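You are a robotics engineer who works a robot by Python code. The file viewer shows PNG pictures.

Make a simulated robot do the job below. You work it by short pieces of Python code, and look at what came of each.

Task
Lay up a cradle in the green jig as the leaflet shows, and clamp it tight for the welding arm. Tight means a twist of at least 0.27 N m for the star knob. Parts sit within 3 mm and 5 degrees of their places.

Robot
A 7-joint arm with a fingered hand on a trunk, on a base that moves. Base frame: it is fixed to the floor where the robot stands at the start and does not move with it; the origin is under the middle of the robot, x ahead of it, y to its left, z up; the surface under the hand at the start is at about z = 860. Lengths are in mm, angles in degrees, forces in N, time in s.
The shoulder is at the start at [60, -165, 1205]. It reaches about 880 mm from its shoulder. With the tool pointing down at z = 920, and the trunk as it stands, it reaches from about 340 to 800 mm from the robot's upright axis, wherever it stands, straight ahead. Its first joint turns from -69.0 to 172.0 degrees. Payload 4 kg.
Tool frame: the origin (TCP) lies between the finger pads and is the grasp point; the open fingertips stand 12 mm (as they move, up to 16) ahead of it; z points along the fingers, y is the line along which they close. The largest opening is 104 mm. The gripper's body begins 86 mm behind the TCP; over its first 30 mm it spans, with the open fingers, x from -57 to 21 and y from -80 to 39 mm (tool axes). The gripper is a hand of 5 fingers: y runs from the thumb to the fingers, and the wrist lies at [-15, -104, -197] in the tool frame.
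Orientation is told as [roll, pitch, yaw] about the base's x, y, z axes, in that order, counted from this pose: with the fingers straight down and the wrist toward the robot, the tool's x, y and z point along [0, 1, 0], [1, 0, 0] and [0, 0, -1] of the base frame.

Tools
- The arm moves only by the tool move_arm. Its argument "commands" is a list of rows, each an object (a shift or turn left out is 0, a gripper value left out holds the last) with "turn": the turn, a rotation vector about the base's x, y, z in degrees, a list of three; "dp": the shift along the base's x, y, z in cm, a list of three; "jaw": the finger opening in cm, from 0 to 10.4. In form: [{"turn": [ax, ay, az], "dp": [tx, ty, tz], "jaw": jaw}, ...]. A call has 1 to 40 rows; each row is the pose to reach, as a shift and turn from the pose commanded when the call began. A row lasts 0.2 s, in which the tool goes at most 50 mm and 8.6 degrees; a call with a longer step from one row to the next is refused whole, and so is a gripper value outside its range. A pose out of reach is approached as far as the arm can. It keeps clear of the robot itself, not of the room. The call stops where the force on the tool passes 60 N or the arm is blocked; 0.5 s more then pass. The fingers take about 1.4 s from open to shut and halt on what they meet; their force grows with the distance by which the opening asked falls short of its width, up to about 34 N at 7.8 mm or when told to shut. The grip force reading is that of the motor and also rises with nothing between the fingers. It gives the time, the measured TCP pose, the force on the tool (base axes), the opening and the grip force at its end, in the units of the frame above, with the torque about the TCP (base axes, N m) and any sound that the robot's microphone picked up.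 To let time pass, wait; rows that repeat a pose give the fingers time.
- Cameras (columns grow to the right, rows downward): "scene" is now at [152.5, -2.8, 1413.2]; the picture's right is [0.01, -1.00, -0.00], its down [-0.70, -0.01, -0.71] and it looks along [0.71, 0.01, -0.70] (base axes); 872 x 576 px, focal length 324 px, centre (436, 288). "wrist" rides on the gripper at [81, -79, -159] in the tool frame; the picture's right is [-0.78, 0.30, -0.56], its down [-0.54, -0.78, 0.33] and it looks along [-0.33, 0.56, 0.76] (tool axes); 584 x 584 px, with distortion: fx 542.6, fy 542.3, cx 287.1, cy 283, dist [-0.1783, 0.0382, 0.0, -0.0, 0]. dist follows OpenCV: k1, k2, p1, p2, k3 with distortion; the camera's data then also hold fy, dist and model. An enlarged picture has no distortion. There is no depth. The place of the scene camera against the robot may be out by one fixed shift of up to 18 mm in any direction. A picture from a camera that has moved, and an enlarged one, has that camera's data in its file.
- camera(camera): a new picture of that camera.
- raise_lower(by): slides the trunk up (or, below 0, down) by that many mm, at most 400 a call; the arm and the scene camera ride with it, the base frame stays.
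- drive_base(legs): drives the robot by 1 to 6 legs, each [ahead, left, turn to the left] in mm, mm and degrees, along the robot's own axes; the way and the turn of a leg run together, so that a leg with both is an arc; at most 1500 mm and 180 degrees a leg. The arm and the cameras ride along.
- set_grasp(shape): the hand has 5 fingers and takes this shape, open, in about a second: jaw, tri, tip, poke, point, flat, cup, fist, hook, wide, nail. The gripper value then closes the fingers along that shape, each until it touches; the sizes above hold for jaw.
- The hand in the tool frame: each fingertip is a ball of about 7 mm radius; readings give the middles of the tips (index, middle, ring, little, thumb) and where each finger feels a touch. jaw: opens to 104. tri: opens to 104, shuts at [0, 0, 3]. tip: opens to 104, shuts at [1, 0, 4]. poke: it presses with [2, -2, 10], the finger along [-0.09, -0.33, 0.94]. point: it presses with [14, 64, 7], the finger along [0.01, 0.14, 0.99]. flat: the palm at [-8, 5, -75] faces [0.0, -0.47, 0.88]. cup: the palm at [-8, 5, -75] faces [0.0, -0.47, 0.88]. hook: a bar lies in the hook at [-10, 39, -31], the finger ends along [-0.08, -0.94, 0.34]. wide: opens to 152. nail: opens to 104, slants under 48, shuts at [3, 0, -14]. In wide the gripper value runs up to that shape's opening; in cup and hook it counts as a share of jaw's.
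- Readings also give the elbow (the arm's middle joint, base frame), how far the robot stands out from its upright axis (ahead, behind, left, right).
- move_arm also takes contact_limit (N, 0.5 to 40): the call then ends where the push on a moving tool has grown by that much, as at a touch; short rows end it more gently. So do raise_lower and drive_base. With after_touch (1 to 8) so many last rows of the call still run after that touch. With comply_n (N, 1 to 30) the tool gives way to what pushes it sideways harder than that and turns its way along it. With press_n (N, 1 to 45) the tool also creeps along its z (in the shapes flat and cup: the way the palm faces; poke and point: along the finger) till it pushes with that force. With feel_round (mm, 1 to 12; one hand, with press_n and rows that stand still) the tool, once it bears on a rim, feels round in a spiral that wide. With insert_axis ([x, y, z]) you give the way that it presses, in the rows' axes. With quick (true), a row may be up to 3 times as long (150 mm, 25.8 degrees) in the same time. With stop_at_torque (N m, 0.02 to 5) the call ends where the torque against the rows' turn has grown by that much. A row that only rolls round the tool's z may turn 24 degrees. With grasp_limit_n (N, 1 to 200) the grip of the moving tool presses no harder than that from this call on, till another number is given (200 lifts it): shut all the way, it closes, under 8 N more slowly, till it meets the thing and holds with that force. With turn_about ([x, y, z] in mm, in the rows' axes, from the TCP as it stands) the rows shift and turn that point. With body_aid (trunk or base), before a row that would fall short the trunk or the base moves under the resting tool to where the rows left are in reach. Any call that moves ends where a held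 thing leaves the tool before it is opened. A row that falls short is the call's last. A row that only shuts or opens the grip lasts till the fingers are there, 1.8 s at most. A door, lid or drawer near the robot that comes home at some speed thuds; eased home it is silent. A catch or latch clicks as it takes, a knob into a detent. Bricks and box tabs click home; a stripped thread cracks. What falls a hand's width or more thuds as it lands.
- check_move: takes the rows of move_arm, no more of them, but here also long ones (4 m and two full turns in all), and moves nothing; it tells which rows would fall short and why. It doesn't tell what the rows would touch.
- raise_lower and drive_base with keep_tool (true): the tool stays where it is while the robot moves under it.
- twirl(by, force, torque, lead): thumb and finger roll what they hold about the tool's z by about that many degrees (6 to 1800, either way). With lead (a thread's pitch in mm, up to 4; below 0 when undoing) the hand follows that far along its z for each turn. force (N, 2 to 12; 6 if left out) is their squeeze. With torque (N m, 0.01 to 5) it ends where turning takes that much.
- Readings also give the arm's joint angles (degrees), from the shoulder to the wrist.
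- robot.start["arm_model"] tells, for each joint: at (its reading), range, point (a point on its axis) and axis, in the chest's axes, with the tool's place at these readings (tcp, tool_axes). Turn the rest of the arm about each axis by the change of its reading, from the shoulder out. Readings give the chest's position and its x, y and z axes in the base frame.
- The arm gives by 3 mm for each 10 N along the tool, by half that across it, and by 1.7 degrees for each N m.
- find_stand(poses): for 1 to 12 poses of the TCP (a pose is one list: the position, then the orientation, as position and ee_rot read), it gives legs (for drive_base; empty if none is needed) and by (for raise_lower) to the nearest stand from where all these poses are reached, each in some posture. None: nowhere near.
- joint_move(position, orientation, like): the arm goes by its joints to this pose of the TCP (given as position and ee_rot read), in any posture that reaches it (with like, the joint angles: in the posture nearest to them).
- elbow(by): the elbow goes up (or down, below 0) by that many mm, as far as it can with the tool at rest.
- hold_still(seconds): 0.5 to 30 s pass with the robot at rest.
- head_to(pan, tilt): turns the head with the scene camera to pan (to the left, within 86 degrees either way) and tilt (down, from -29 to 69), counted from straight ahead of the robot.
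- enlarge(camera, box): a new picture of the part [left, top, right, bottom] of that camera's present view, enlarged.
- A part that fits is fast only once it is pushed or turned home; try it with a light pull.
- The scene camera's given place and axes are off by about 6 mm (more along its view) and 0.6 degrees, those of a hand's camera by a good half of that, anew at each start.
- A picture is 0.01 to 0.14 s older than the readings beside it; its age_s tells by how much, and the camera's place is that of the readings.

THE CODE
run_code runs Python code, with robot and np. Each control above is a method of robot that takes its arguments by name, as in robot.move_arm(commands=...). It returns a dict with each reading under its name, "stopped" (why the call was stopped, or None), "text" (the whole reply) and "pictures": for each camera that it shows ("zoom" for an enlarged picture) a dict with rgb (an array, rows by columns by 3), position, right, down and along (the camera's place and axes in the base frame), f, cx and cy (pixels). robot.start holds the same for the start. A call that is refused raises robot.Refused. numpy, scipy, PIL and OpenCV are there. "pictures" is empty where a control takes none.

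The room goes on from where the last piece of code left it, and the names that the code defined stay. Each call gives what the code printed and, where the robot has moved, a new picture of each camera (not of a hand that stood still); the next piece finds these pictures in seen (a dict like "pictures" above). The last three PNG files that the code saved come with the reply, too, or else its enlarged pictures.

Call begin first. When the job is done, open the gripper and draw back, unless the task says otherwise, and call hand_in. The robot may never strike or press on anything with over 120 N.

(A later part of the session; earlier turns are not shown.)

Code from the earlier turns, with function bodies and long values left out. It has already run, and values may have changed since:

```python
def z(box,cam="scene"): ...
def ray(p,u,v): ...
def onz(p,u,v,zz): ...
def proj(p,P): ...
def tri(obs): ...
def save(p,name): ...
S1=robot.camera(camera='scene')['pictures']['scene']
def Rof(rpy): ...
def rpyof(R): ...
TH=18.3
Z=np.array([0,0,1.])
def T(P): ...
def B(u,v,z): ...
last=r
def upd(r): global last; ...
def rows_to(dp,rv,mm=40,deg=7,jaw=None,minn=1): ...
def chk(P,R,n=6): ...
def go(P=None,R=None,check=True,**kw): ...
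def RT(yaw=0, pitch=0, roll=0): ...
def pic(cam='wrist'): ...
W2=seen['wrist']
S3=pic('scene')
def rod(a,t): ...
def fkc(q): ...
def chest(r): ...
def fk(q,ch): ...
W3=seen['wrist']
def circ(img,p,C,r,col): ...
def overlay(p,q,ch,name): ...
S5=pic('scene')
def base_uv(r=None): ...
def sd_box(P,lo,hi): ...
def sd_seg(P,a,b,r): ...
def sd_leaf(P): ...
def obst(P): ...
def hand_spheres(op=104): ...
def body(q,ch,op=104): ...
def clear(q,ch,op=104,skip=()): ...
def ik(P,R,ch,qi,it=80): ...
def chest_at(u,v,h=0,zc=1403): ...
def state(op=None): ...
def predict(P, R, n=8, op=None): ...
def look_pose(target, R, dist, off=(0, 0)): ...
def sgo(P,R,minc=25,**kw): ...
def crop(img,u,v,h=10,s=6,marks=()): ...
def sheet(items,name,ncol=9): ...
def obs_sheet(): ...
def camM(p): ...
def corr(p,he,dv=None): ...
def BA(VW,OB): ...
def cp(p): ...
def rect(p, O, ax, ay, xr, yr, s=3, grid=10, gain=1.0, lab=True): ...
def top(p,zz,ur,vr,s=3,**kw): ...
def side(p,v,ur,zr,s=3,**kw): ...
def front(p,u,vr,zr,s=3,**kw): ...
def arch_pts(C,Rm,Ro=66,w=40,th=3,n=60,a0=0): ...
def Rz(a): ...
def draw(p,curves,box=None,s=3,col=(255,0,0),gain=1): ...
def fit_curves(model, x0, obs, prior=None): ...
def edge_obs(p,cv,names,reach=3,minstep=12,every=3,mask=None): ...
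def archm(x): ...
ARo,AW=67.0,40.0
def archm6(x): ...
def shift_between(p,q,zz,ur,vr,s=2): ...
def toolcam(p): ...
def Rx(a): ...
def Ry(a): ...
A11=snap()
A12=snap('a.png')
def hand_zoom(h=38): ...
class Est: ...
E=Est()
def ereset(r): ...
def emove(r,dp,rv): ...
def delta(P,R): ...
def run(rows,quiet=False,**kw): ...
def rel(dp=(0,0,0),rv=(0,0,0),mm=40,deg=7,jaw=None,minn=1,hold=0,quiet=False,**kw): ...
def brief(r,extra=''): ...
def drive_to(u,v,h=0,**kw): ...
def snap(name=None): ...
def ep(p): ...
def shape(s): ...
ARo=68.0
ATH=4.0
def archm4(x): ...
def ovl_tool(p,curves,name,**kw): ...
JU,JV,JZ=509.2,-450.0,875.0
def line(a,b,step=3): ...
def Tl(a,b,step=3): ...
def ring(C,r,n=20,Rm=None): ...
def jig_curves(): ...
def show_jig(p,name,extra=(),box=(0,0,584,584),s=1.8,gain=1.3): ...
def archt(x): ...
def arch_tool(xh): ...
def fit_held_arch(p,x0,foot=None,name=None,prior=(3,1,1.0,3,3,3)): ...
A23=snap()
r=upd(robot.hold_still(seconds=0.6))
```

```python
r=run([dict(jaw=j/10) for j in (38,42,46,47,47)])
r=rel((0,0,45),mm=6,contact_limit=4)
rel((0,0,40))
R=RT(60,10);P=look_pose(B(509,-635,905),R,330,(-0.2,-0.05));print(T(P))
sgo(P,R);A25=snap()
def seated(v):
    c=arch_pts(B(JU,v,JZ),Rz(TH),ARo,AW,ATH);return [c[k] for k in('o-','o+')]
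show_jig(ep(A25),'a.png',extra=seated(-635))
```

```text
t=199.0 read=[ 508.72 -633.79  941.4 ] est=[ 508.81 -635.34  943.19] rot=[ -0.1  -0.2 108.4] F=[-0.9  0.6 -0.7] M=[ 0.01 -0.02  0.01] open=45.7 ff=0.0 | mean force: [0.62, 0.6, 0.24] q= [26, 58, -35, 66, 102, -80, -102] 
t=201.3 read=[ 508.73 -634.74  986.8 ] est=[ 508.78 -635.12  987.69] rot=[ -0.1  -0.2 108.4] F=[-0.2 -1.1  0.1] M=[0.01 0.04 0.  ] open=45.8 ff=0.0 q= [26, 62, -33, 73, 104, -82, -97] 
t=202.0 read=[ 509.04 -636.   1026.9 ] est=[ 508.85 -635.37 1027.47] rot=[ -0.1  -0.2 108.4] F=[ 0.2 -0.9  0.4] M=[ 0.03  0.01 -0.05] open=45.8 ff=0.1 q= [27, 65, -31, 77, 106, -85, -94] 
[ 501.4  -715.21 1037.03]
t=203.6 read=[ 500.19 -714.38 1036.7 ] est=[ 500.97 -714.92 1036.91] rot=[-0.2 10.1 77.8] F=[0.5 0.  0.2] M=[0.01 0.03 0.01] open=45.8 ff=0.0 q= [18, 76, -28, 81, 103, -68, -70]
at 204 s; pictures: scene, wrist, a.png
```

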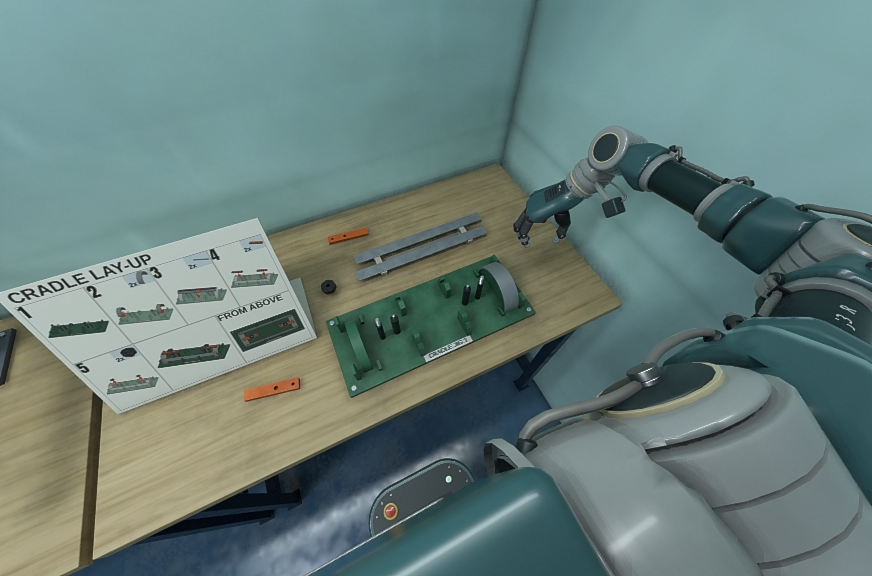

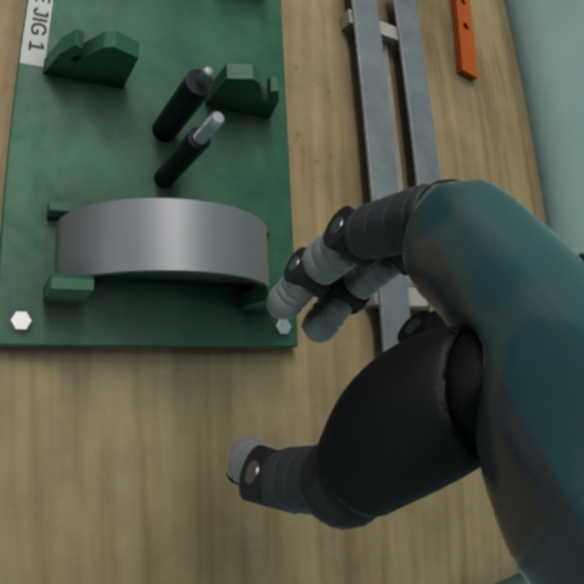

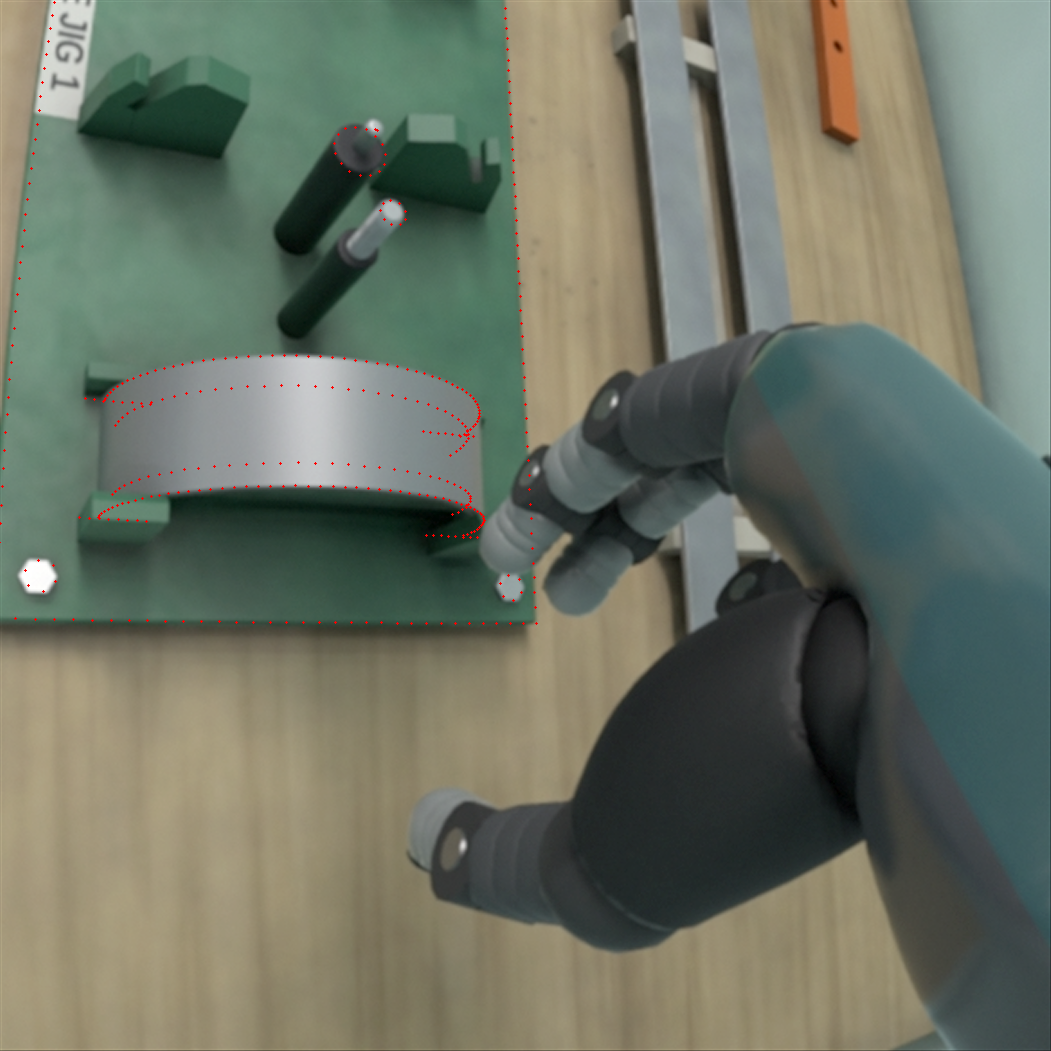

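```python
SC1=seen['scene']
sgo(B(560,-520,1150),RT(70,0))
drive_to(230,-230)
robot.head_to(pan=15,tilt=45)
for P,R in (([800,-400,1120],RT(100,0)),([820,-330,1200],RT(90,0)),([800,-200,1250],RT(90,10))):
    print(P,chk(B(*P),R)[:100],predict(B(*P),R))
```

```text
t=206.4 read=[ 561.11 -521.56 1149.3 ] est=[ 560.55 -520.78 1149.65] rot=[ 0.1  0.4 88.1] F=[-1.   0.8  0.4] M=[-0.03  0.02  0.04] open=45.8 ff=0.0 q= [39, 62, -31, 97, 97, -79, -48] 
t=208.6 read=[ 733.98 -503.   1147.5 ] est=[ 733.98 -503.   1147.5 ] rot=[ 0.1  0.4 88. ] F=[ 0.4 -0.1 -0.7] M=[ 0.   -0.04  0.01] open=45.8 ff=0.0 q= [39, 62, -31, 97, 97, -79, -48] 
base [ 233.76 -231.4    -0.1 ] [570.0, 240.0, 240.0, 541.0]
[800, -400, 1120] every row is in reach ([(92.0, 'wall', 'wrist', 8), (164.0, 'side', 'upper', 1), (169.0, 'leaf', 'f', 8)], array([ 56.04,  37.16, -42.93,  73.9 ,  92.85, -94.4 , -73.18]))
[820, -330, 1200] every row is in reach ([(87.0, 'wall', 'wrist', 8), (138.0, 'leaf', 'tip', 8), (166.0, 'side', 'upper', 1)], array([ 64.05,  31.28, -43.53,  77.43,  90.12, -92.6 , -52.83]))
[800, -200, 1250] every row is in reach ([(98.0, 'leaf', 'tip', 6), (104.0, 'wall', 'wrist', 8), (170.0, 'side', 'upper', 1)], array([ 74.57,  15.31, -51.93,  77.51,  82.01, -96.36, -34.62]))
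at 210 s; pictures: scene, wrist
```

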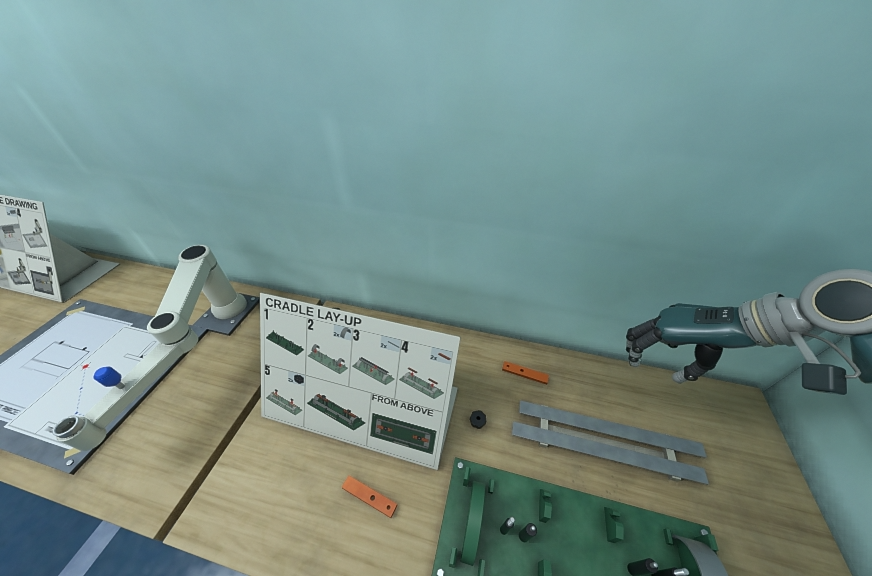

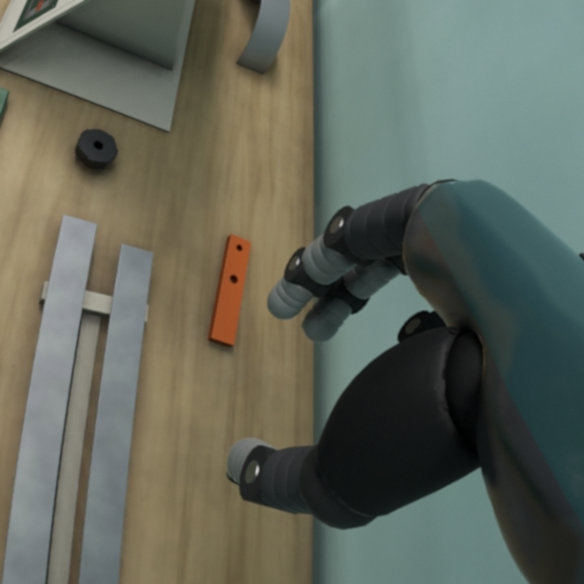

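```python
SC2=seen['scene']
B0=snap()
sgo(B(810,-330,1100),RT(100,-10));B1=snap('a.png');state()
sgo(B(810,-330,1240),RT(100,0))
sgo(B(820,-120,1240),RT(100,0));B2=snap('b.png');state()
```

```text
t=212.1 read=[ 806.91 -330.58 1101.3 ] est=[ 808.05 -330.37 1100.82] rot=[ -0.2  -9.9 118.5] F=[-1.1  0.  -0.4] M=[0.01 0.   0.  ] open=45.8 ff=0.1 q= [53, 30, -41, 69, 96, -90, -75] 
clear [(78.0, 'wall', 'wrist'), (113.0, 'leaf', 'f'), (257.0, 'stand', 'tip'), (266.0, 'table', 'th')] elbow [ 541.33 -553.36 1230.3 ]
t=213.8 read=[ 810.64 -330.13 1240.1 ] est=[ 810.3  -330.06 1240.05] rot=[  0.   -0.1 118.3] F=[-0.1 -0.5 -0.7] M=[ 0.01  0.   -0.03] open=45.8 ff=0.2 q= [69, 29, -43, 74, 95, -101, -59] 
t=216.0 read=[ 818.77 -118.27 1240.  ] est=[ 819.44 -119.2  1240.  ] rot=[ -0.1  -0.2 118.4] F=[-0.5 -0.7  1.4] M=[-0.02  0.03 -0.04] open=45.8 ff=0.0 q= [75, 5, -51, 62, 86, -90, -50] 
clear [(67.0, 'wall', 'wrist'), (111.0, 'leaf', 'tip'), (364.0, 'stand', 'tip'), (402.0, 'table', 'upper')] elbow [ 620.88 -413.15 1319.4 ]
at 217 s; pictures: scene, wrist, a.png, b.png
```

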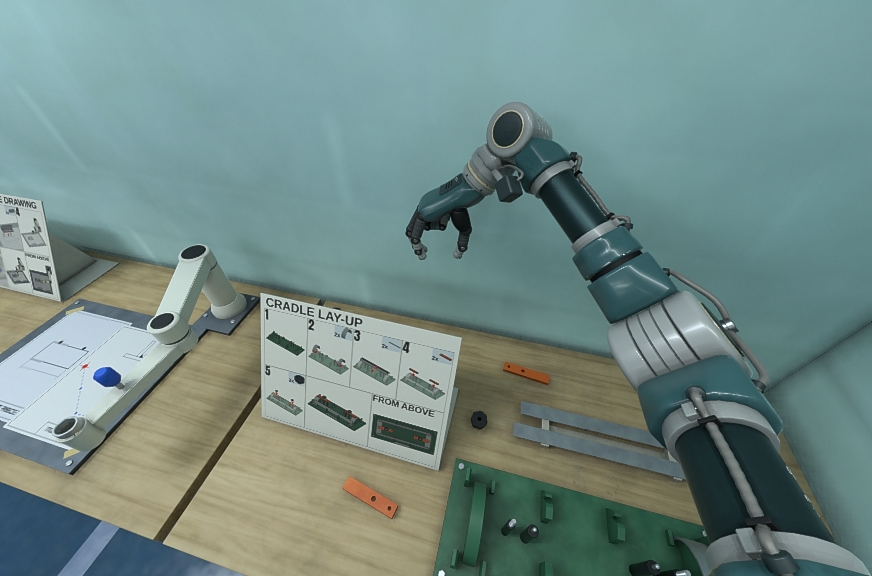

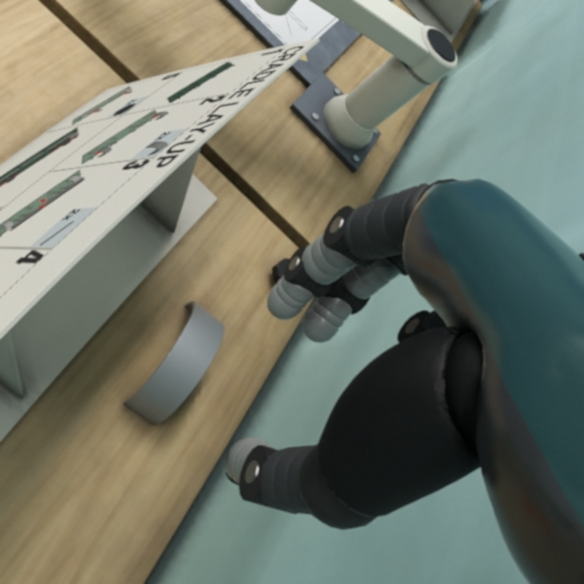

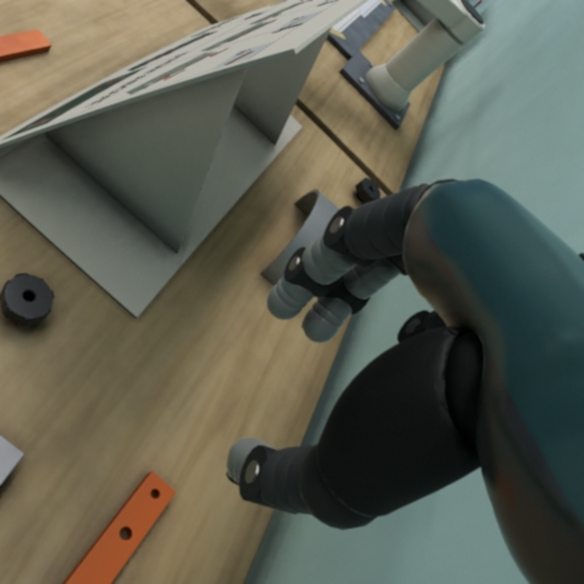

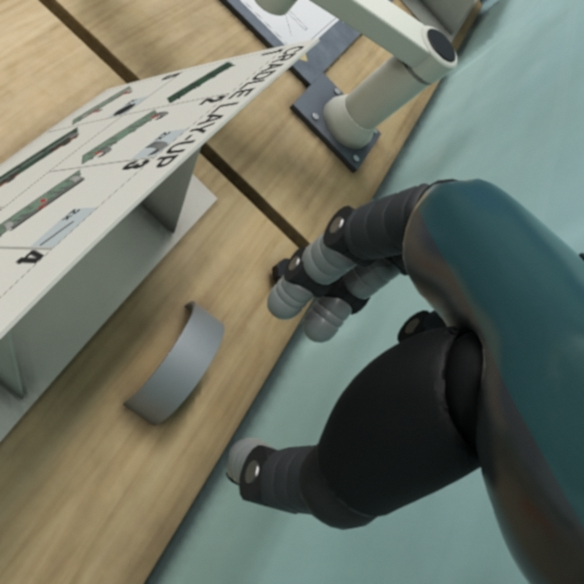

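```python
b0,b1,b2,w2,w3=ep(B0),ep(B1),ep(B2),cp(W2),cp(W3)
def tt(n,o):
    X,e=tri(o);print(n,T(X),e);return X
tt('topL',[(b2,305,44),(cp(A11),412,125),(cp(A12),423,96)])
tt('topR',[(w2,92,507),(w3,325,331),(b1,296,50)])
tt('ribR',[(b1,179,251),(b2,23,397),(b0,172,68)]);tt('ribL',[(b1,275,144),(b2,175,231)])
tt('footR',[(b1,137,317),(b0,170,131)]);tt('footL',[(b1,301,126),(b2,216,198)])
for p,u,v in ((b2,146,582),(b2,375,195),(b1,243,580),(b1,410,165),(b0,313,10),(b0,312,570)): print('edge',T(onz(p,u,v,860)))
obs=[(b2,'f0',125,403),(w2,'f0',104,344),(b1,'f0',261,274)]
for p,u,v in ((b2,125,403),(w2,104,344),(b1,261,274),(b2,190,302),(w2,74,234),(b1,294,204)): print('foot',T(onz(p,u,v,860)))
tt('knob2',[(w2,120,138),(b1,371,187)]);tt('knob1',[(b1,29,296),(b0,99,145),(w3,175,437)])
tt('scaraTop',[(b2,440,42),(SC2,194,252)])
for n,(a,b) in dict(sh=((194,252),(229,174)),el=((161,322),(266,233)),kn=((105,372),(260,285)),end=((68,426),(261,333))).items(): tt('sc '+n,[(SC2,*a),(A_sc,*b)]) if 'A_sc' in globals() else None
for n,(a,b) in dict(sh=((194,252),(188,57)),el=((161,322),(212,128)),kn=((105,372),(197,180)),end=((68,426),(194,228))).items(): tt('sc '+n,[(SC2,*a),(S3,*b)])
# wall corner line
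def plane_of(p,a,b):
    o,d1=ray(p,*a);_,d2=ray(p,*b);n=np.cross(d1,d2);n/=np.linalg.norm(n);return T(o),T(d1),T(d2)
for p,a,b in ((SC1,(505,150),(538,5)),(SC2,(768,388),(868,323)),(S1,(672,232),(815,45)),(S5,(373,140),(365,60))):
    o,d1,d2=plane_of(p,a,b);print(o,d1[:2]/d1[0],d2[:2]/d2[0],'v at u=965:',o[1]+(965-o[0])*d1[1]/d1[0],o[1]+(965-o[0])*d2[1]/d2[0],'v at 1000:',o[1]+(1000-o[0])*d2[1]/d2[0])
```

```text
topL [ 729.28  230.12 1122.52] [4.48, 3.29, 2.34]
topR [ 729.2  -184.36 1128.2 ] [0.3, 0.33, 0.19]
ribR [ 761.16 -100.16  869.43] [0.47, 1.05, 0.64]
ribL [765.62 155.1  865.13] [1.38, 1.38]
footR [ 768.75 -189.96  873.92] [0.39, 0.39]
footL [776.05 233.46 867.02] [1.04, 1.04]
edge [ 963.15 -168.89  860.  ]
edge [963.76 477.14 860.  ]
edge [ 957.58 -310.91  860.  ]
edge [963.6 421.  860. ]
edge [962.69 149.68 860.  ]
edge [ 960.77 -603.09  860.  ]
foot [843.77 -39.47 860.  ]
foot [844.48 -38.92 860.  ]
foot [841.54 -38.8  860.  ]
foot [833.7   99.99 860.  ]
foot [833.77  95.76 860.  ]
foot [829.88  94.11 860.  ]
knob2 [902.52 212.83 887.61] [0.69, 0.69]
knob1 [ 698.44 -245.11  885.42] [0.68, 1.57, 1.02]
scaraTop [ 850.32  546.06 1085.49] [4.9, 4.9]
sc sh [ 842.27  531.08 1099.22] [1.36, 1.36]
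sc el [ 642.44  432.98 1094.18] [0.3, 0.3]
sc kn [ 524.63  438.31 1088.52] [2.87, 2.87]
sc end [ 437.97  439.01 1061.01] [1.43, 1.43]
[ 187.17 -291.09 1584.8 ] [ 1.  -0.8] [ 1.   -0.82] v at u=965: -914.5770788385153 -926.4847212576851 v at 1000: -955.075387773855
[ 380.7  -212.27 1605.1 ] [ 1.   -1.19] [ 1.  -1.2] v at u=965: -908.5205946829839 -913.4938296417561 v at 1000: -955.4975895487376
[ 144.39  -26.48 1604.8 ] [ 1.   -1.02] [ 1.   -1.07] v at u=965: -865.9675414284318 -903.5754999862778 v at 1000: -940.9847997590915
[ 101.37  -76.6  1593.6 ] [ 1.   -0.96] [ 1.   -0.98] v at u=965: -902.4789808175271 -926.7918145412377 v at 1000: -961.2471594430103
at 217 s; pictures: none, as the robot has not moved
```

```python
def sd_leaf(P):
    a=np.array([584.,860]);b=np.array([733.,1134]);d=b-a
    Q=P[:,[0,2]];t=np.clip((Q-a)@d/(d@d),0,1);d2=np.linalg.norm(Q-a-t[:,None]*d,axis=1)
    dv=np.maximum(0,np.maximum(P[:,1]-246,-187-P[:,1]))
    return np.hypot(d2,dv)-3
def obst(P):
    return dict(table=sd_box(P,[338,-895,820],[965,1500,860]),wall=965-P[:,0],side=P[:,1]+905,leaf=sd_leaf(P),
       stand=np.minimum(sd_box(P,[600,-190,850],[776,240,868]),np.minimum(sd_seg(P,[764,-100,868],[715,-100,1095],3),sd_seg(P,[766,155,868],[715,155,1095],3))),
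       scara=np.minimum.reduce([sd_seg(P,[845,520,860],[845,520,1060],50),sd_seg(P,[845,520,1060],[640,420,1055],48),sd_seg(P,[640,420,1020],[435,425,1020],50),sd_seg(P,[525,425,1020],[525,425,1085],22)]))
def hand_spheres(op=104):
    h=op/2+7
    return [([81,-79,-159],27,'cam'),([45,-79,-159],14,'cam'),([-15,-71,-153],33,'j7'),([-15,-52,-128],33,'j7'),
       ([-2,-25,-100],24,'palm'),([-35,-25,-100],24,'palm'),([2,15,-80],21,'palm'),([-37,15,-80],21,'palm'),([0,-35,-80],22,'thb'),([0,-(h*0.6+22),-45],15,'th'),([0,-(h*0.8+14),-20],10,'th'),
       ([0,-h,2],8,'tip'),([8,h,3],8,'tip'),([-10,h,3],8,'tip'),([9,h*0.55+32,-35],10,'f'),([-10,h*0.55+32,-35],10,'f'),([-47,22,-42],11,'ring'),([-30,28,-42],11,'ring')]
rng=np.random.default_rng(0)
def swivel_set(P,R,ch,n=10,op=56):
    out=[]
    for k in range(n):
        qi=np.array([rng.uniform(20,150),rng.uniform(0,100),rng.uniform(-130,0),rng.uniform(30,110),rng.uniform(20,140),rng.uniform(-100,-20),rng.uniform(-100,60)])
        q=ik(P,R,ch,qi,it=50)
        if q is not None: out.append((clear(q,ch,op)[:2],q.round().tolist(),T(fk(q,ch)[2][3]).round().tolist()))
    return sorted(out,key=lambda o:-o[0][0][0])
import time;t0=time.time()
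for yaw in (20,35,50,65,90):
    for bs in ((300,-230,0),(300,-60,0),(300,-60,30)):
        s=swivel_set(B(859,30,929),RT(yaw),chest_at(*bs),n=6)
        print(yaw,bs,s[0] if s else None, '| worst',s[-1][0][0] if s else None)
print(time.time()-t0)
```

```text
20 (300, -230, 0) ([(-24.0, 'leaf', 'fore'), (33.0, 'stand', 'fore')], [74.0, -20.0, -130.0, 48.0, 55.0, -39.0, 83.0], [656.0, -261.0, 1307.0]) | worst (-40.0, 'leaf', 'fore')
20 (300, -60, 0) ([(-17.0, 'leaf', 'fore'), (42.0, 'stand', 'wrist')], [86.0, 2.0, -139.0, 79.0, 35.0, -34.0, 107.0], [696.0, -220.0, 1367.0]) | worst (-43.0, 'leaf', 'fore')
20 (300, -60, 30) ([(-15.0, 'leaf', 'wrist'), (41.0, 'stand', 'wrist')], [88.0, 39.0, -142.0, 99.0, 20.0, -44.0, 121.0], [767.0, -215.0, 1381.0]) | worst (-47.0, 'leaf', 'fore')
35 (300, -230, 0) ([(-9.0, 'leaf', 'fore'), (34.0, 'stand', 'fore')], [76.0, -18.0, -133.0, 50.0, 62.0, -27.0, 68.0], [664.0, -272.0, 1316.0]) | worst (-45.0, 'leaf', 'fore')
35 (300, -60, 0) ([(-10.0, 'leaf', 'fore'), (33.0, 'stand', 'fore')], [72.0, 15.0, -113.0, 78.0, 38.0, -34.0, 63.0], [671.0, -293.0, 1293.0]) | worst (-47.0, 'leaf', 'fore')
35 (300, -60, 30) ([(-3.0, 'leaf', 'wrist'), (36.0, 'stand', 'wrist')], [66.0, 53.0, -107.0, 97.0, 23.0, -39.0, 80.0], [731.0, -301.0, 1309.0]) | worst (-40.0, 'leaf', 'fore')
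50 (300, -230, 0) ([(3.0, 'leaf', 'fore'), (43.0, 'stand', 'fore')], [75.0, -15.0, -128.0, 47.0, 80.0, -20.0, 33.0], [666.0, -287.0, 1306.0]) | worst (-29.0, 'leaf', 'fore')
50 (300, -60, 0) ([(4.0, 'leaf', 'cam'), (44.0, 'stand', 'fore')], [75.0, 15.0, -118.0, 74.0, 57.0, -22.0, 37.0], [677.0, -291.0, 1308.0]) | worst (-37.0, 'leaf', 'fore')
50 (300, -60, 30) ([(4.0, 'leaf', 'cam'), (44.0, 'stand', 'wrist')], [72.0, 54.0, -116.0, 94.0, 29.0, -25.0, 66.0], [738.0, -299.0, 1330.0]) | worst (-39.0, 'leaf', 'fore')
65 (300, -230, 0) ([(9.0, 'leaf', 'fore'), (43.0, 'wall', 'ring')], [68.0, -13.0, -113.0, 40.0, 99.0, -26.0, -16.0], [658.0, -299.0, 1274.0]) | worst (-28.0, 'leaf', 'fore')
65 (300, -60, 0) ([(9.0, 'leaf', 'cam'), (43.0, 'wall', 'ring')], [68.0, 17.0, -105.0, 69.0, 86.0, -27.0, -14.0], [662.0, -302.0, 1274.0]) | worst (-34.0, 'leaf', 'fore')
65 (300, -60, 30) ([(9.0, 'leaf', 'cam'), (43.0, 'wall', 'ring')], [80.0, 51.0, -128.0, 90.0, 47.0, -10.0, 42.0], [749.0, -281.0, 1355.0]) | worst (-40.0, 'leaf', 'fore')
90 (300, -230, 0) None | worst None
90 (300, -60, 0) ([(18.0, 'leaf', 'fore'), (43.0, 'wall', 'wrist')], [64.0, 12.0, -94.0, 55.0, 110.0, -45.0, -64.0], [659.0, -275.0, 1254.0]) | worst (-33.0, 'leaf', 'fore')
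90 (300, -60, 30) ([(32.0, 'leaf', 'cam'), (41.0, 'wall', 'wrist')], [57.0, 53.0, -89.0, 80.0, 107.0, -33.0, -54.0], [720.0, -307.0, 1285.0]) | worst (-20.0, 'leaf', 'fore')
1.2607476711273193
at 217 s; pictures: none, as the robot has not moved
```

```python
def RTt(yaw,tx=0,ty=0):
    # table yaw, then tilt about the tool's own x (wrist sinks for tx>0) and y
    return RT(yaw)@Rx(-tx)@Ry(ty)
print(T(RTt(90,20)@np.array([-15,-104,-197.])),T(RTt(90,0,10)@np.array([-15,-104,-197.])))
for yaw,tx,ty in ((94,0,0),(94,20,0),(94,35,0),(85,30,0),(94,30,-5)):
    R=RTt(yaw,tx,ty);P=B(859,78,917)-R@np.array([0,25,3.])
    for bs in ((300,-230,0),(300,-100,0),(300,-100,30),(300,-250,30)):
        s=swivel_set(P,R,chest_at(*bs),n=10)
        print((yaw,tx,ty),bs,s[0] if s else None, '| worst',s[-1][0][0] if s else None)
print()
for yaw,tx,ty in ((75,0,0),(90,0,0),(90,0,8),(60,-15,0),(-45,0,0),(-60,0,0),(-70,0,0),(-60,20,0),(-60,0,-15)):
    R=RTt(yaw,tx,ty);P=B(905,215,880)
    for bs in (((300,-30,0),(300,-30,30),(300,-30,60),(120,200,70)) if yaw>0 else ((300,640,0),(300,700,0),(300,660,-30),(300,660,30))):
        s=swivel_set(P,R,chest_at(*bs),n=12)
        if s: print((yaw,tx,ty),bs,s[0], '| worst',s[-1][0][0])
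```

```text
[  15.   -165.11  149.55] [  48.98 -104.    191.4 ]
(94, 0, 0) (300, -230, 0) None | worst None
(94, 0, 0) (300, -100, 0) ([(17.0, 'leaf', 'fore'), (35.0, 'wall', 'wrist')], [64.0, -1.0, -98.0, 39.0, 117.0, -47.0, -72.0], [662.0, -238.0, 1253.0]) | worst (-17.0, 'leaf', 'fore')
(94, 0, 0) (300, -100, 30) ([(33.0, 'wall', 'wrist'), (42.0, 'leaf', 'cam')], [68.0, 42.0, -107.0, 71.0, 124.0, -28.0, -62.0], [749.0, -276.0, 1302.0]) | worst (-41.0, 'leaf', 'fore')
(94, 0, 0) (300, -250, 30) ([(32.0, 'wall', 'wrist'), (42.0, 'leaf', 'cam')], [67.0, 19.0, -103.0, 48.0, 122.0, -33.0, -56.0], [737.0, -289.0, 1274.0]) | worst (-9.0, 'leaf', 'fore')
(94, 20, 0) (300, -230, 0) None | worst None
(94, 20, 0) (300, -100, 0) ([(-30.0, 'leaf', 'fore'), (32.0, 'stand', 'cam')], [55.0, 0.0, -82.0, 29.0, 133.0, -53.0, -101.0], [638.0, -245.0, 1212.0]) | worst (-41.0, 'leaf', 'fore')
(94, 20, 0) (300, -100, 30) ([(32.0, 'stand', 'cam'), (32.0, 'wall', 'wrist')], [55.0, 45.0, -95.0, 64.0, 164.0, -33.0, -109.0], [723.0, -305.0, 1257.0]) | worst (-14.0, 'leaf', 'fore')
(94, 20, 0) (300, -250, 30) ([(29.0, 'wall', 'wrist'), (32.0, 'stand', 'cam')], [69.0, 19.0, -126.0, 46.0, 24.0, 31.0, 59.0], [740.0, -295.0, 1278.0]) | worst (2.0, 'leaf', 'fore')
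(94, 35, 0) (300, -230, 0) None | worst None
(94, 35, 0) (300, -100, 0) None | worst None
(94, 35, 0) (300, -100, 30) ([(22.0, 'leaf', 'fore'), (22.0, 'stand', 'cam')], [56.0, 40.0, -111.0, 52.0, 25.0, 50.0, 40.0], [726.0, -276.0, 1248.0]) | worst (-35.0, 'leaf', 'fore')
(94, 35, 0) (300, -250, 30) ([(22.0, 'stand', 'cam'), (23.0, 'leaf', 'fore')], [46.0, 18.0, -68.0, 32.0, 155.0, -47.0, -116.0], [684.0, -316.0, 1181.0]) | worst (-0.0, 'leaf', 'fore')
(85, 30, 0) (300, -230, 0) None | worst None
(85, 30, 0) (300, -100, 0) ([(-17.0, 'leaf', 'fore'), (2.0, 'stand', 'cam')], [57.0, 6.0, -103.0, 37.0, -5.0, 42.0, 62.0], [640.0, -279.0, 1215.0]) | worst (-33.0, 'leaf', 'fore')
(85, 30, 0) (300, -100, 30) ([(2.0, 'stand', 'cam'), (9.0, 'leaf', 'fore')], [25.0, 41.0, -47.0, 67.0, 135.0, -36.0, -100.0], [645.0, -331.0, 1168.0]) | worst (-33.0, 'leaf', 'fore')
(85, 30, 0) (300, -250, 30) ([(2.0, 'stand', 'cam'), (27.0, 'leaf', 'fore')], [39.0, 23.0, -59.0, 51.0, 134.0, -29.0, -97.0], [672.0, -359.0, 1163.0]) | worst (2.0, 'stand', 'cam')
(94, 30, -5) (300, -230, 0) None | worst None
(94, 30, -5) (300, -100, 0) ([(-22.0, 'leaf', 'fore'), (10.0, 'stand', 'cam')], [65.0, -4.0, -147.0, 28.0, 44.0, 55.0, 44.0], [657.0, -226.0, 1246.0]) | worst (-37.0, 'leaf', 'fore')
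(94, 30, -5) (300, -100, 30) ([(10.0, 'stand', 'cam'), (12.0, 'leaf', 'fore')], [27.0, 39.0, -46.0, 62.0, 133.0, -43.0, -105.0], [650.0, -319.0, 1166.0]) | worst (-1.0, 'leaf', 'fore')
(94, 30, -5) (300, -250, 30) ([(10.0, 'stand', 'cam'), (29.0, 'leaf', 'fore')], [43.0, 22.0, -63.0, 46.0, 140.0, -35.0, -107.0], [681.0, -346.0, 1174.0]) | worst (10.0, 'stand', 'cam')

(75, 0, 0) (300, -30, 30) ([(-2.0, 'wall', 'ring'), (30.0, 'table', 'th')], [62.0, 24.0, -99.0, 48.0, 109.0, -24.0, -38.0], [733.0, -107.0, 1251.0]) | worst (-34.0, 'leaf', 'fore')
(75, 0, 0) (300, -30, 60) ([(-2.0, 'wall', 'ring'), (30.0, 'table', 'th')], [63.0, 63.0, -114.0, 71.0, 137.0, -5.0, -48.0], [798.0, -79.0, 1319.0]) | worst (-33.0, 'leaf', 'fore')
(90, 0, 0) (300, -30, 30) ([(0.0, 'wall', 'wrist'), (30.0, 'table', 'th')], [67.0, 18.0, -118.0, 36.0, -26.0, 33.0, 101.0], [734.0, -68.0, 1268.0]) | worst (-34.0, 'leaf', 'fore')
(90, 0, 0) (300, -30, 60) ([(1.0, 'wall', 'palm'), (30.0, 'table', 'th')], [62.0, 61.0, -112.0, 63.0, 164.0, -19.0, -86.0], [797.0, -69.0, 1312.0]) | worst (-39.0, 'leaf', 'fore')
(90, 0, 8) (300, -30, 60) ([(-25.0, 'wall', 'wrist'), (30.0, 'table', 'th')], [57.0, 58.0, -104.0, 54.0, 161.0, -32.0, -82.0], [791.0, -62.0, 1294.0]) | worst (-30.0, 'wall', 'wrist')
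(60, -15, 0) (300, -30, 30) ([(-11.0, 'wall', 'palm'), (10.0, 'leaf', 'fore')], [55.0, 16.0, -73.0, 40.0, 66.0, -47.0, -7.0], [707.0, -67.0, 1220.0]) | worst (-11.0, 'wall', 'palm')
(60, -15, 0) (300, -30, 60) ([(-11.0, 'wall', 'palm'), (5.0, 'leaf', 'upper')], [23.0, 50.0, -33.0, 68.0, 55.0, -51.0, 3.0], [739.0, -98.0, 1199.0]) | worst (-47.0, 'leaf', 'fore')
(-45, 0, 0) (300, 640, 0) ([(5.0, 'scara', 'upper'), (7.0, 'wall', 'f')], [26.0, 22.0, 1.0, 56.0, -4.0, -54.0, 41.0], [513.0, 353.0, 1128.0]) | worst (-43.0, 'scara', 'upper')
(-45, 0, 0) (300, 700, 0) ([(7.0, 'wall', 'f'), (11.0, 'leaf', 'fore')], [74.0, 40.0, -143.0, 46.0, 66.0, -21.0, 98.0], [612.0, 330.0, 1315.0]) | worst (-21.0, 'scara', 'upper')
(-45, 0, 0) (300, 660, 30) ([(7.0, 'wall', 'f'), (8.0, 'leaf', 'fore')], [43.0, 80.0, -105.0, 66.0, 37.0, -27.0, 119.0], [640.0, 287.0, 1342.0]) | worst (-53.0, 'scara', 'fore')
(-60, 0, 0) (300, 640, 0) ([(3.0, 'wall', 'cam'), (20.0, 'leaf', 'fore')], [77.0, 34.0, -142.0, 53.0, 65.0, -38.0, 116.0], [633.0, 296.0, 1322.0]) | worst (-6.0, 'leaf', 'fore')
(-60, 0, 0) (300, 700, 0) ([(3.0, 'wall', 'cam'), (18.0, 'leaf', 'fore')], [42.0, 39.0, -51.0, 42.0, 23.0, -52.0, 77.0], [550.0, 335.0, 1210.0]) | worst (-11.0, 'scara', 'fore')
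(-60, 0, 0) (300, 660, 30) ([(2.0, 'wall', 'cam'), (24.0, 'leaf', 'fore')], [43.0, 77.0, -101.0, 64.0, 48.0, -38.0, 120.0], [647.0, 295.0, 1334.0]) | worst (-41.0, 'scara', 'fore')
(-70, 0, 0) (300, 640, 0) ([(-16.0, 'wall', 'cam'), (13.0, 'leaf', 'fore')], [63.0, 38.0, -105.0, 48.0, 49.0, -55.0, 109.0], [602.0, 281.0, 1273.0]) | worst (-22.0, 'scara', 'fore')
(-70, 0, 0) (300, 700, 0) ([(-16.0, 'wall', 'cam'), (30.0, 'leaf', 'fore')], [55.0, 39.0, -85.0, 37.0, 42.0, -52.0, 94.0], [585.0, 339.0, 1247.0]) | worst (-16.0, 'wall', 'cam')
(-70, 0, 0) (300, 660, 30) ([(-16.0, 'wall', 'cam'), (27.0, 'leaf', 'fore')], [21.0, 75.0, -67.0, 62.0, 48.0, -49.0, 116.0], [632.0, 291.0, 1307.0]) | worst (-41.0, 'scara', 'fore')
(-60, 20, 0) (300, 640, 0) ([(14.0, 'table', 'th'), (24.0, 'wall', 'f')], [40.0, 38.0, -69.0, 57.0, -1.0, -65.0, 111.0], [544.0, 283.0, 1197.0]) | worst (-63.0, 'scara', 'fore')
(-60, 20, 0) (300, 700, 0) ([(15.0, 'table', 'th'), (24.0, 'wall', 'f')], [63.0, 39.0, -122.0, 50.0, 26.0, -52.0, 131.0], [599.0, 338.0, 1272.0]) | worst (-31.0, 'scara', 'fore')
(-60, 20, 0) (300, 660, 30) ([(14.0, 'table', 'th'), (24.0, 'wall', 'f')], [46.0, 72.0, -110.0, 69.0, 23.0, -57.0, 148.0], [662.0, 316.0, 1312.0]) | worst (-58.0, 'scara', 'fore')
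(-60, 0, -15) (300, 640, 0) ([(-31.0, 'wall', 'cam'), (29.0, 'table', 'th')], [64.0, 30.0, -110.0, 36.0, 56.0, -58.0, 88.0], [626.0, 322.0, 1265.0]) | worst (-31.0, 'wall', 'cam')
(-60, 0, -15) (300, 700, 0) ([(-31.0, 'wall', 'cam'), (29.0, 'table', 'th')], [52.0, 27.0, -54.0, 19.0, 18.0, -56.0, 67.0], [610.0, 400.0, 1223.0]) | worst (-31.0, 'wall', 'cam')
(-60, 0, -15) (300, 660, 30) ([(-31.0, 'wall', 'cam'), (29.0, 'table', 'th')], [36.0, 71.0, -83.0, 55.0, 53.0, -54.0, 97.0], [656.0, 316.0, 1300.0]) | worst (-31.0, 'wall', 'cam')
at 217 s; pictures: none, as the robot has not moved
```

```python
sgo(B(800,-380,1240),RT(60,0))
R=RT(20,20);P=look_pose(B(855,-338,865),R,330,(-0.12,-0.05));print(T(P))
sgo(P,R);B3=snap();state()
save(top(ep(B3),870,(730,900),(-420,-250),5.5),'a.png')
save(top(b0,870,(730,900),(-420,-250),5.5),'b.png')
```

```text
t=219.0 read=[ 798.46 -380.66 1240.6 ] est=[ 799.04 -380.41 1240.37] rot=[-0.1  0.  78. ] F=[-1.3 -0.3  0.2] M=[ 0.01  0.   -0.04] open=45.7 ff=0.2 q= [60, 44, -38, 96, 83, -86, -21] 
[ 800.56 -371.13 1000.71]
t=221.5 read=[ 802.03 -369.21  999.7 ] est=[ 801.5  -369.91 1000.07] rot=[-0.2 20.3 38.3] F=[-0.4  0.  -0.2] M=[ 0.    0.   -0.01] open=45.7 ff=0.0 q= [48, 34, -54, 85, 50, -79, 18] 
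clear [(91.0, 'leaf', 'cam'), (92.0, 'wall', 'palm'), (148.0, 'table', 'f'), (188.0, 'stand', 'cam')] elbow [ 511.81 -572.88 1211.1 ]
at 222 s; pictures: scene, wrist, a.png, b.png
```

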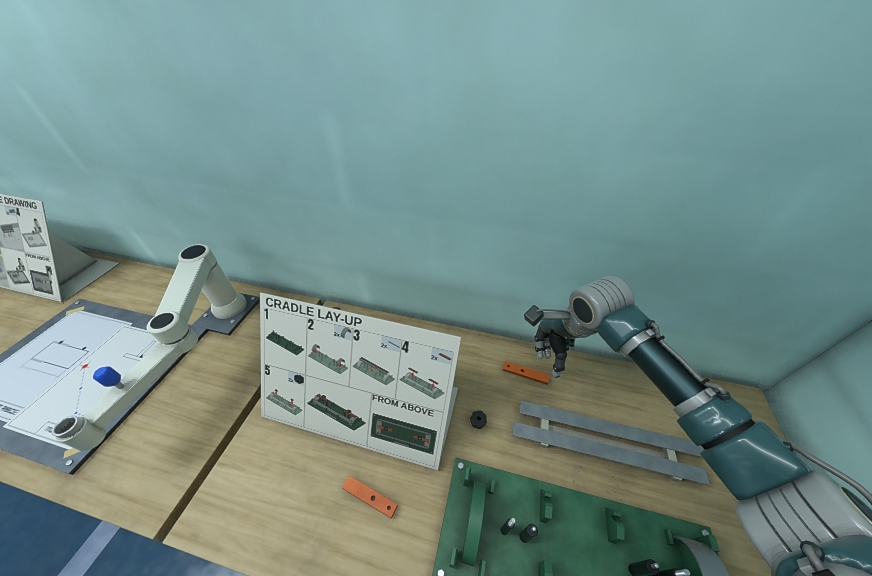

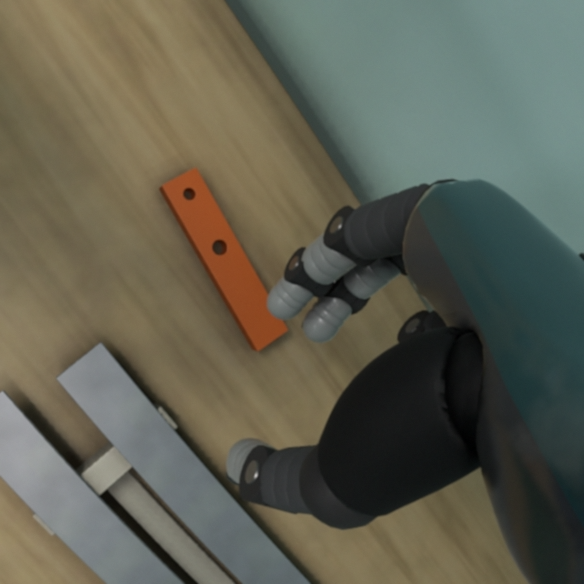

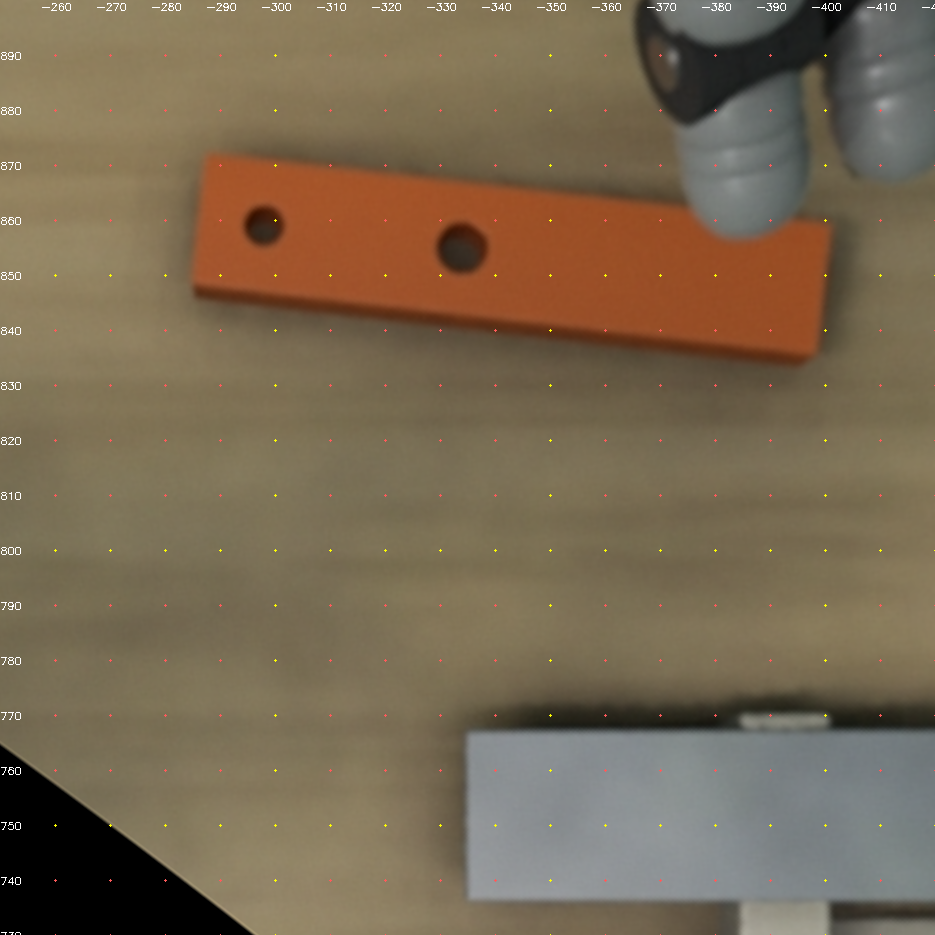

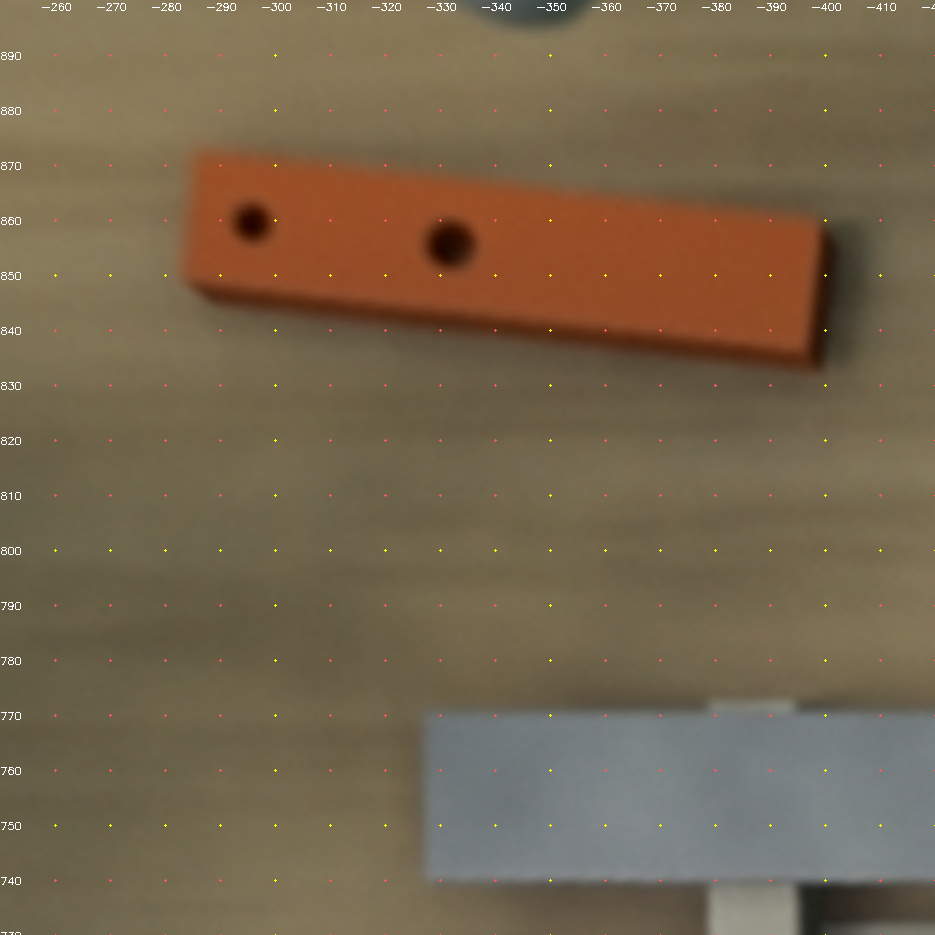

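```python
b3=ep(B3)
tt('hole',[(b3,219.5,246.5),(b1,125.5,533),(b0,233.5,278.5)]);tt('hole2',[(b3,189,193.5),(b1,155,493),(b0,239,247.5)])
tt('stripF corner',[(b3,101,343),(b0,153,251),(b1,22,454)])
R=RT(-6.3);C=B(853.8,-343,0)
sgo(C+Z*910,R,jaw=42)
B4=snap();save(top(ep(B4),872,(810,900),(-420,-270),5.5),'a.png');state()
```

```text
hole [ 853.76 -333.87  873.11] [0.6, 1.21, 0.67]
hole2 [ 857.64 -298.29  873.27] [0.47, 0.91, 0.46]
stripF corner [ 765.72 -334.55  883.77] [0.91, 1.25, 1.97]
t=223.5 read=[ 853.8  -343.25  910.  ] est=[ 853.8  -343.12  910.  ] rot=[ 0.1  0.1 12.2] F=[-0.4  0.2  0.1] M=[0.01 0.04 0.01] open=41.2 ff=0.1 q= [37, 25, -54, 77, 14, -60, 53] 
clear [(54.0, 'wall', 'f'), (62.0, 'table', 'th'), (69.0, 'leaf', 'cam'), (134.0, 'stand', 'cam')] elbow [ 488.17 -527.14 1150.8 ]
at 224 s; pictures: scene, wrist, a.png
```

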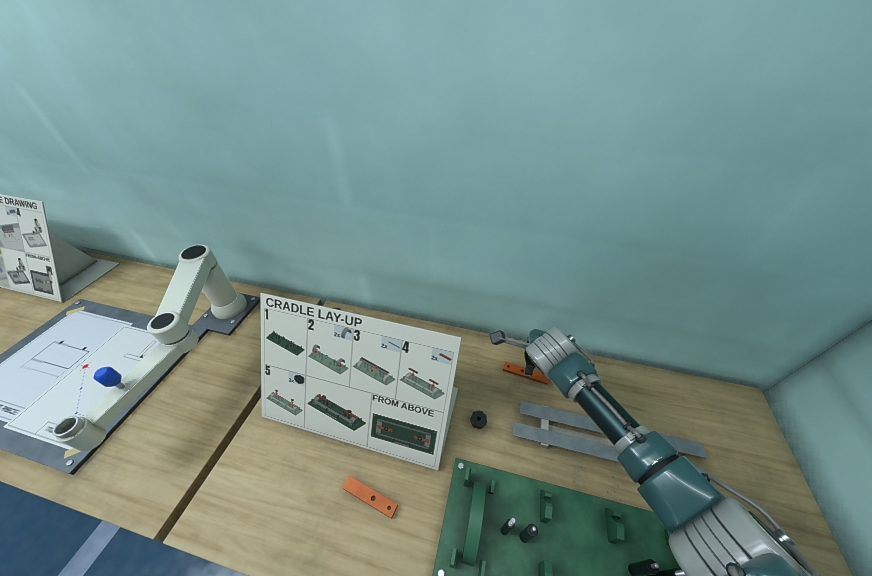

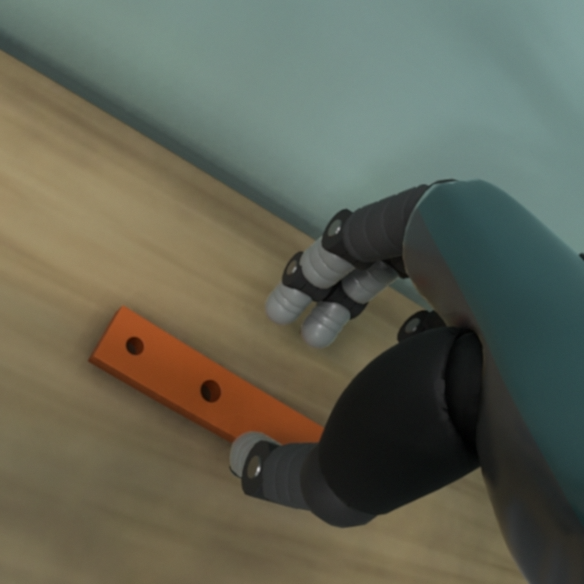

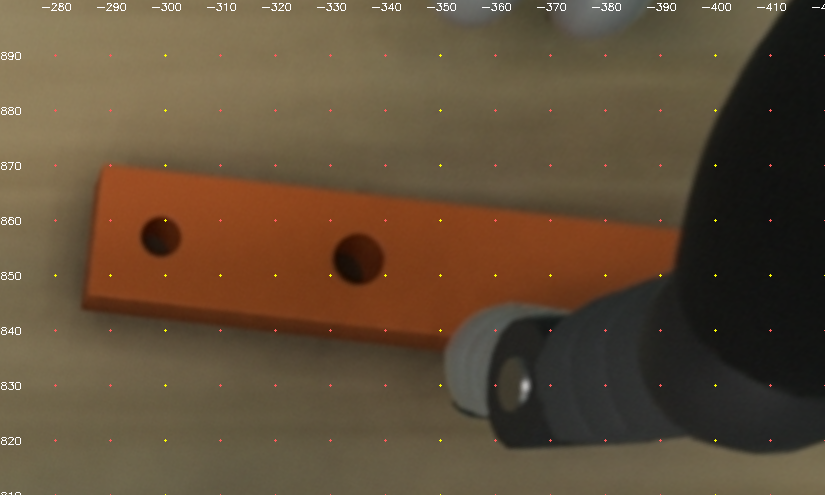

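```python
R=RT(-6.5);C=B(852.2,-345,0)
go(C+Z*878,R,mm=6,contact_limit=3)
r=rel((0,0,-9),mm=1,contact_limit=2);print(E.P[2])
rel((0,0,0.8))
r=run([dict(jaw=j/10) for j in (34,28,17,17,17)],grasp_limit_n=6)
r=run([dict(jaw=1.4)]*2,grasp_limit_n=12);print(r['fingertips'])
r=rel((0,0,15),mm=4,hold=2)
B5=snap()
```

```text
t=225.8 read=[ 853.17 -344.83  877.5 ] est=[ 852.53 -344.94  877.83] rot=[ 0.1  0.  11.8] F=[-0.4  0.2  0.2] M=[ 0.01 -0.01  0.01] open=41.2 ff=0.0 q= [35, 24, -54, 72, 12, -55, 54] 
t=228.0 read=[ 852.64 -345.18  872.3 ] est=[ 852.53 -344.94  872.3 ] rot=[ 0.1  0.  11.8] F=[ 0.7 -0.5 -0.8] M=[0.   0.01 0.  ] open=41.3 ff=0.0 STOP: stopped in row 9: the force on the tool changed by as much as was asked; the commanded pos q= [35, 23, -54, 71, 12, -54, 54] 
872.3
t=228.3 read=[ 852.51 -345.24  872.3 ] est=[ 852.53 -344.94  873.1 ] rot=[ 0.1  0.  11.8] F=[ 0.4 -0.2 -0.3] M=[ 0.    0.   -0.03] open=41.3 ff=0.1 q= [35, 23, -54, 71, 12, -54, 54] 
t=230.4 read=[ 852.32 -345.5   872.6 ] est=[ 852.53 -344.94  873.1 ] rot=[ 0.1  0.  11.8] F=[0.  0.5 0. ] M=[ 0.02  0.   -0.03] open=23.7 ff=6.0 | mean force: [-0.07, 0.1, -0.09] | touch: [[8.2, 13.3, 4.3], [-8.8, 13.3, 1.7], None, None, [0.1, -10.9, 3.4]] q= [35, 23, -54, 71, 12, -54, 54] 
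t=231.1 read=[ 852.45 -345.43  872.6 ] est=[ 852.53 -344.94  873.1 ] rot=[ 0.1  0.  11.8] F=[ 0.7  0.6 -0.7] M=[-0.02  0.02  0.  ] open=21.8 ff=11.4 | mean force: [0.44, -0.04, -0.04] | touch: [[9.4, 12.9, 4.1], [-9.4, 13.4, 2.9], None, None, [0.6, -10.7, 3.3]] q= [35, 23, -54, 71, 12, -54, 54] 
[[9.0, 17.9, 4.2], [-9.5, 18.0, 2.4], [-25.2, -4.6, -66.5], [-37.0, -5.9, -70.1], [-0.2, -15.5, 3.1]]
t=232.6 read=[ 852.07 -344.04  886.8 ] est=[ 852.37 -344.63  887.65] rot=[ 0.1  0.  11.8] F=[ 0.5  0.1 -1.9] M=[ 0.   -0.01 -0.03] open=21.2 ff=12.3 | mean force: [0.0, -0.03, -2.08] | touch: [[9.0, 13.2, 4.2], [-8.8, 13.0, 4.1], None, None, [-0.4, -10.8, 3.5]] q= [35, 24, -54, 74, 13, -57, 54]
at 233 s; pictures: scene, wrist
```

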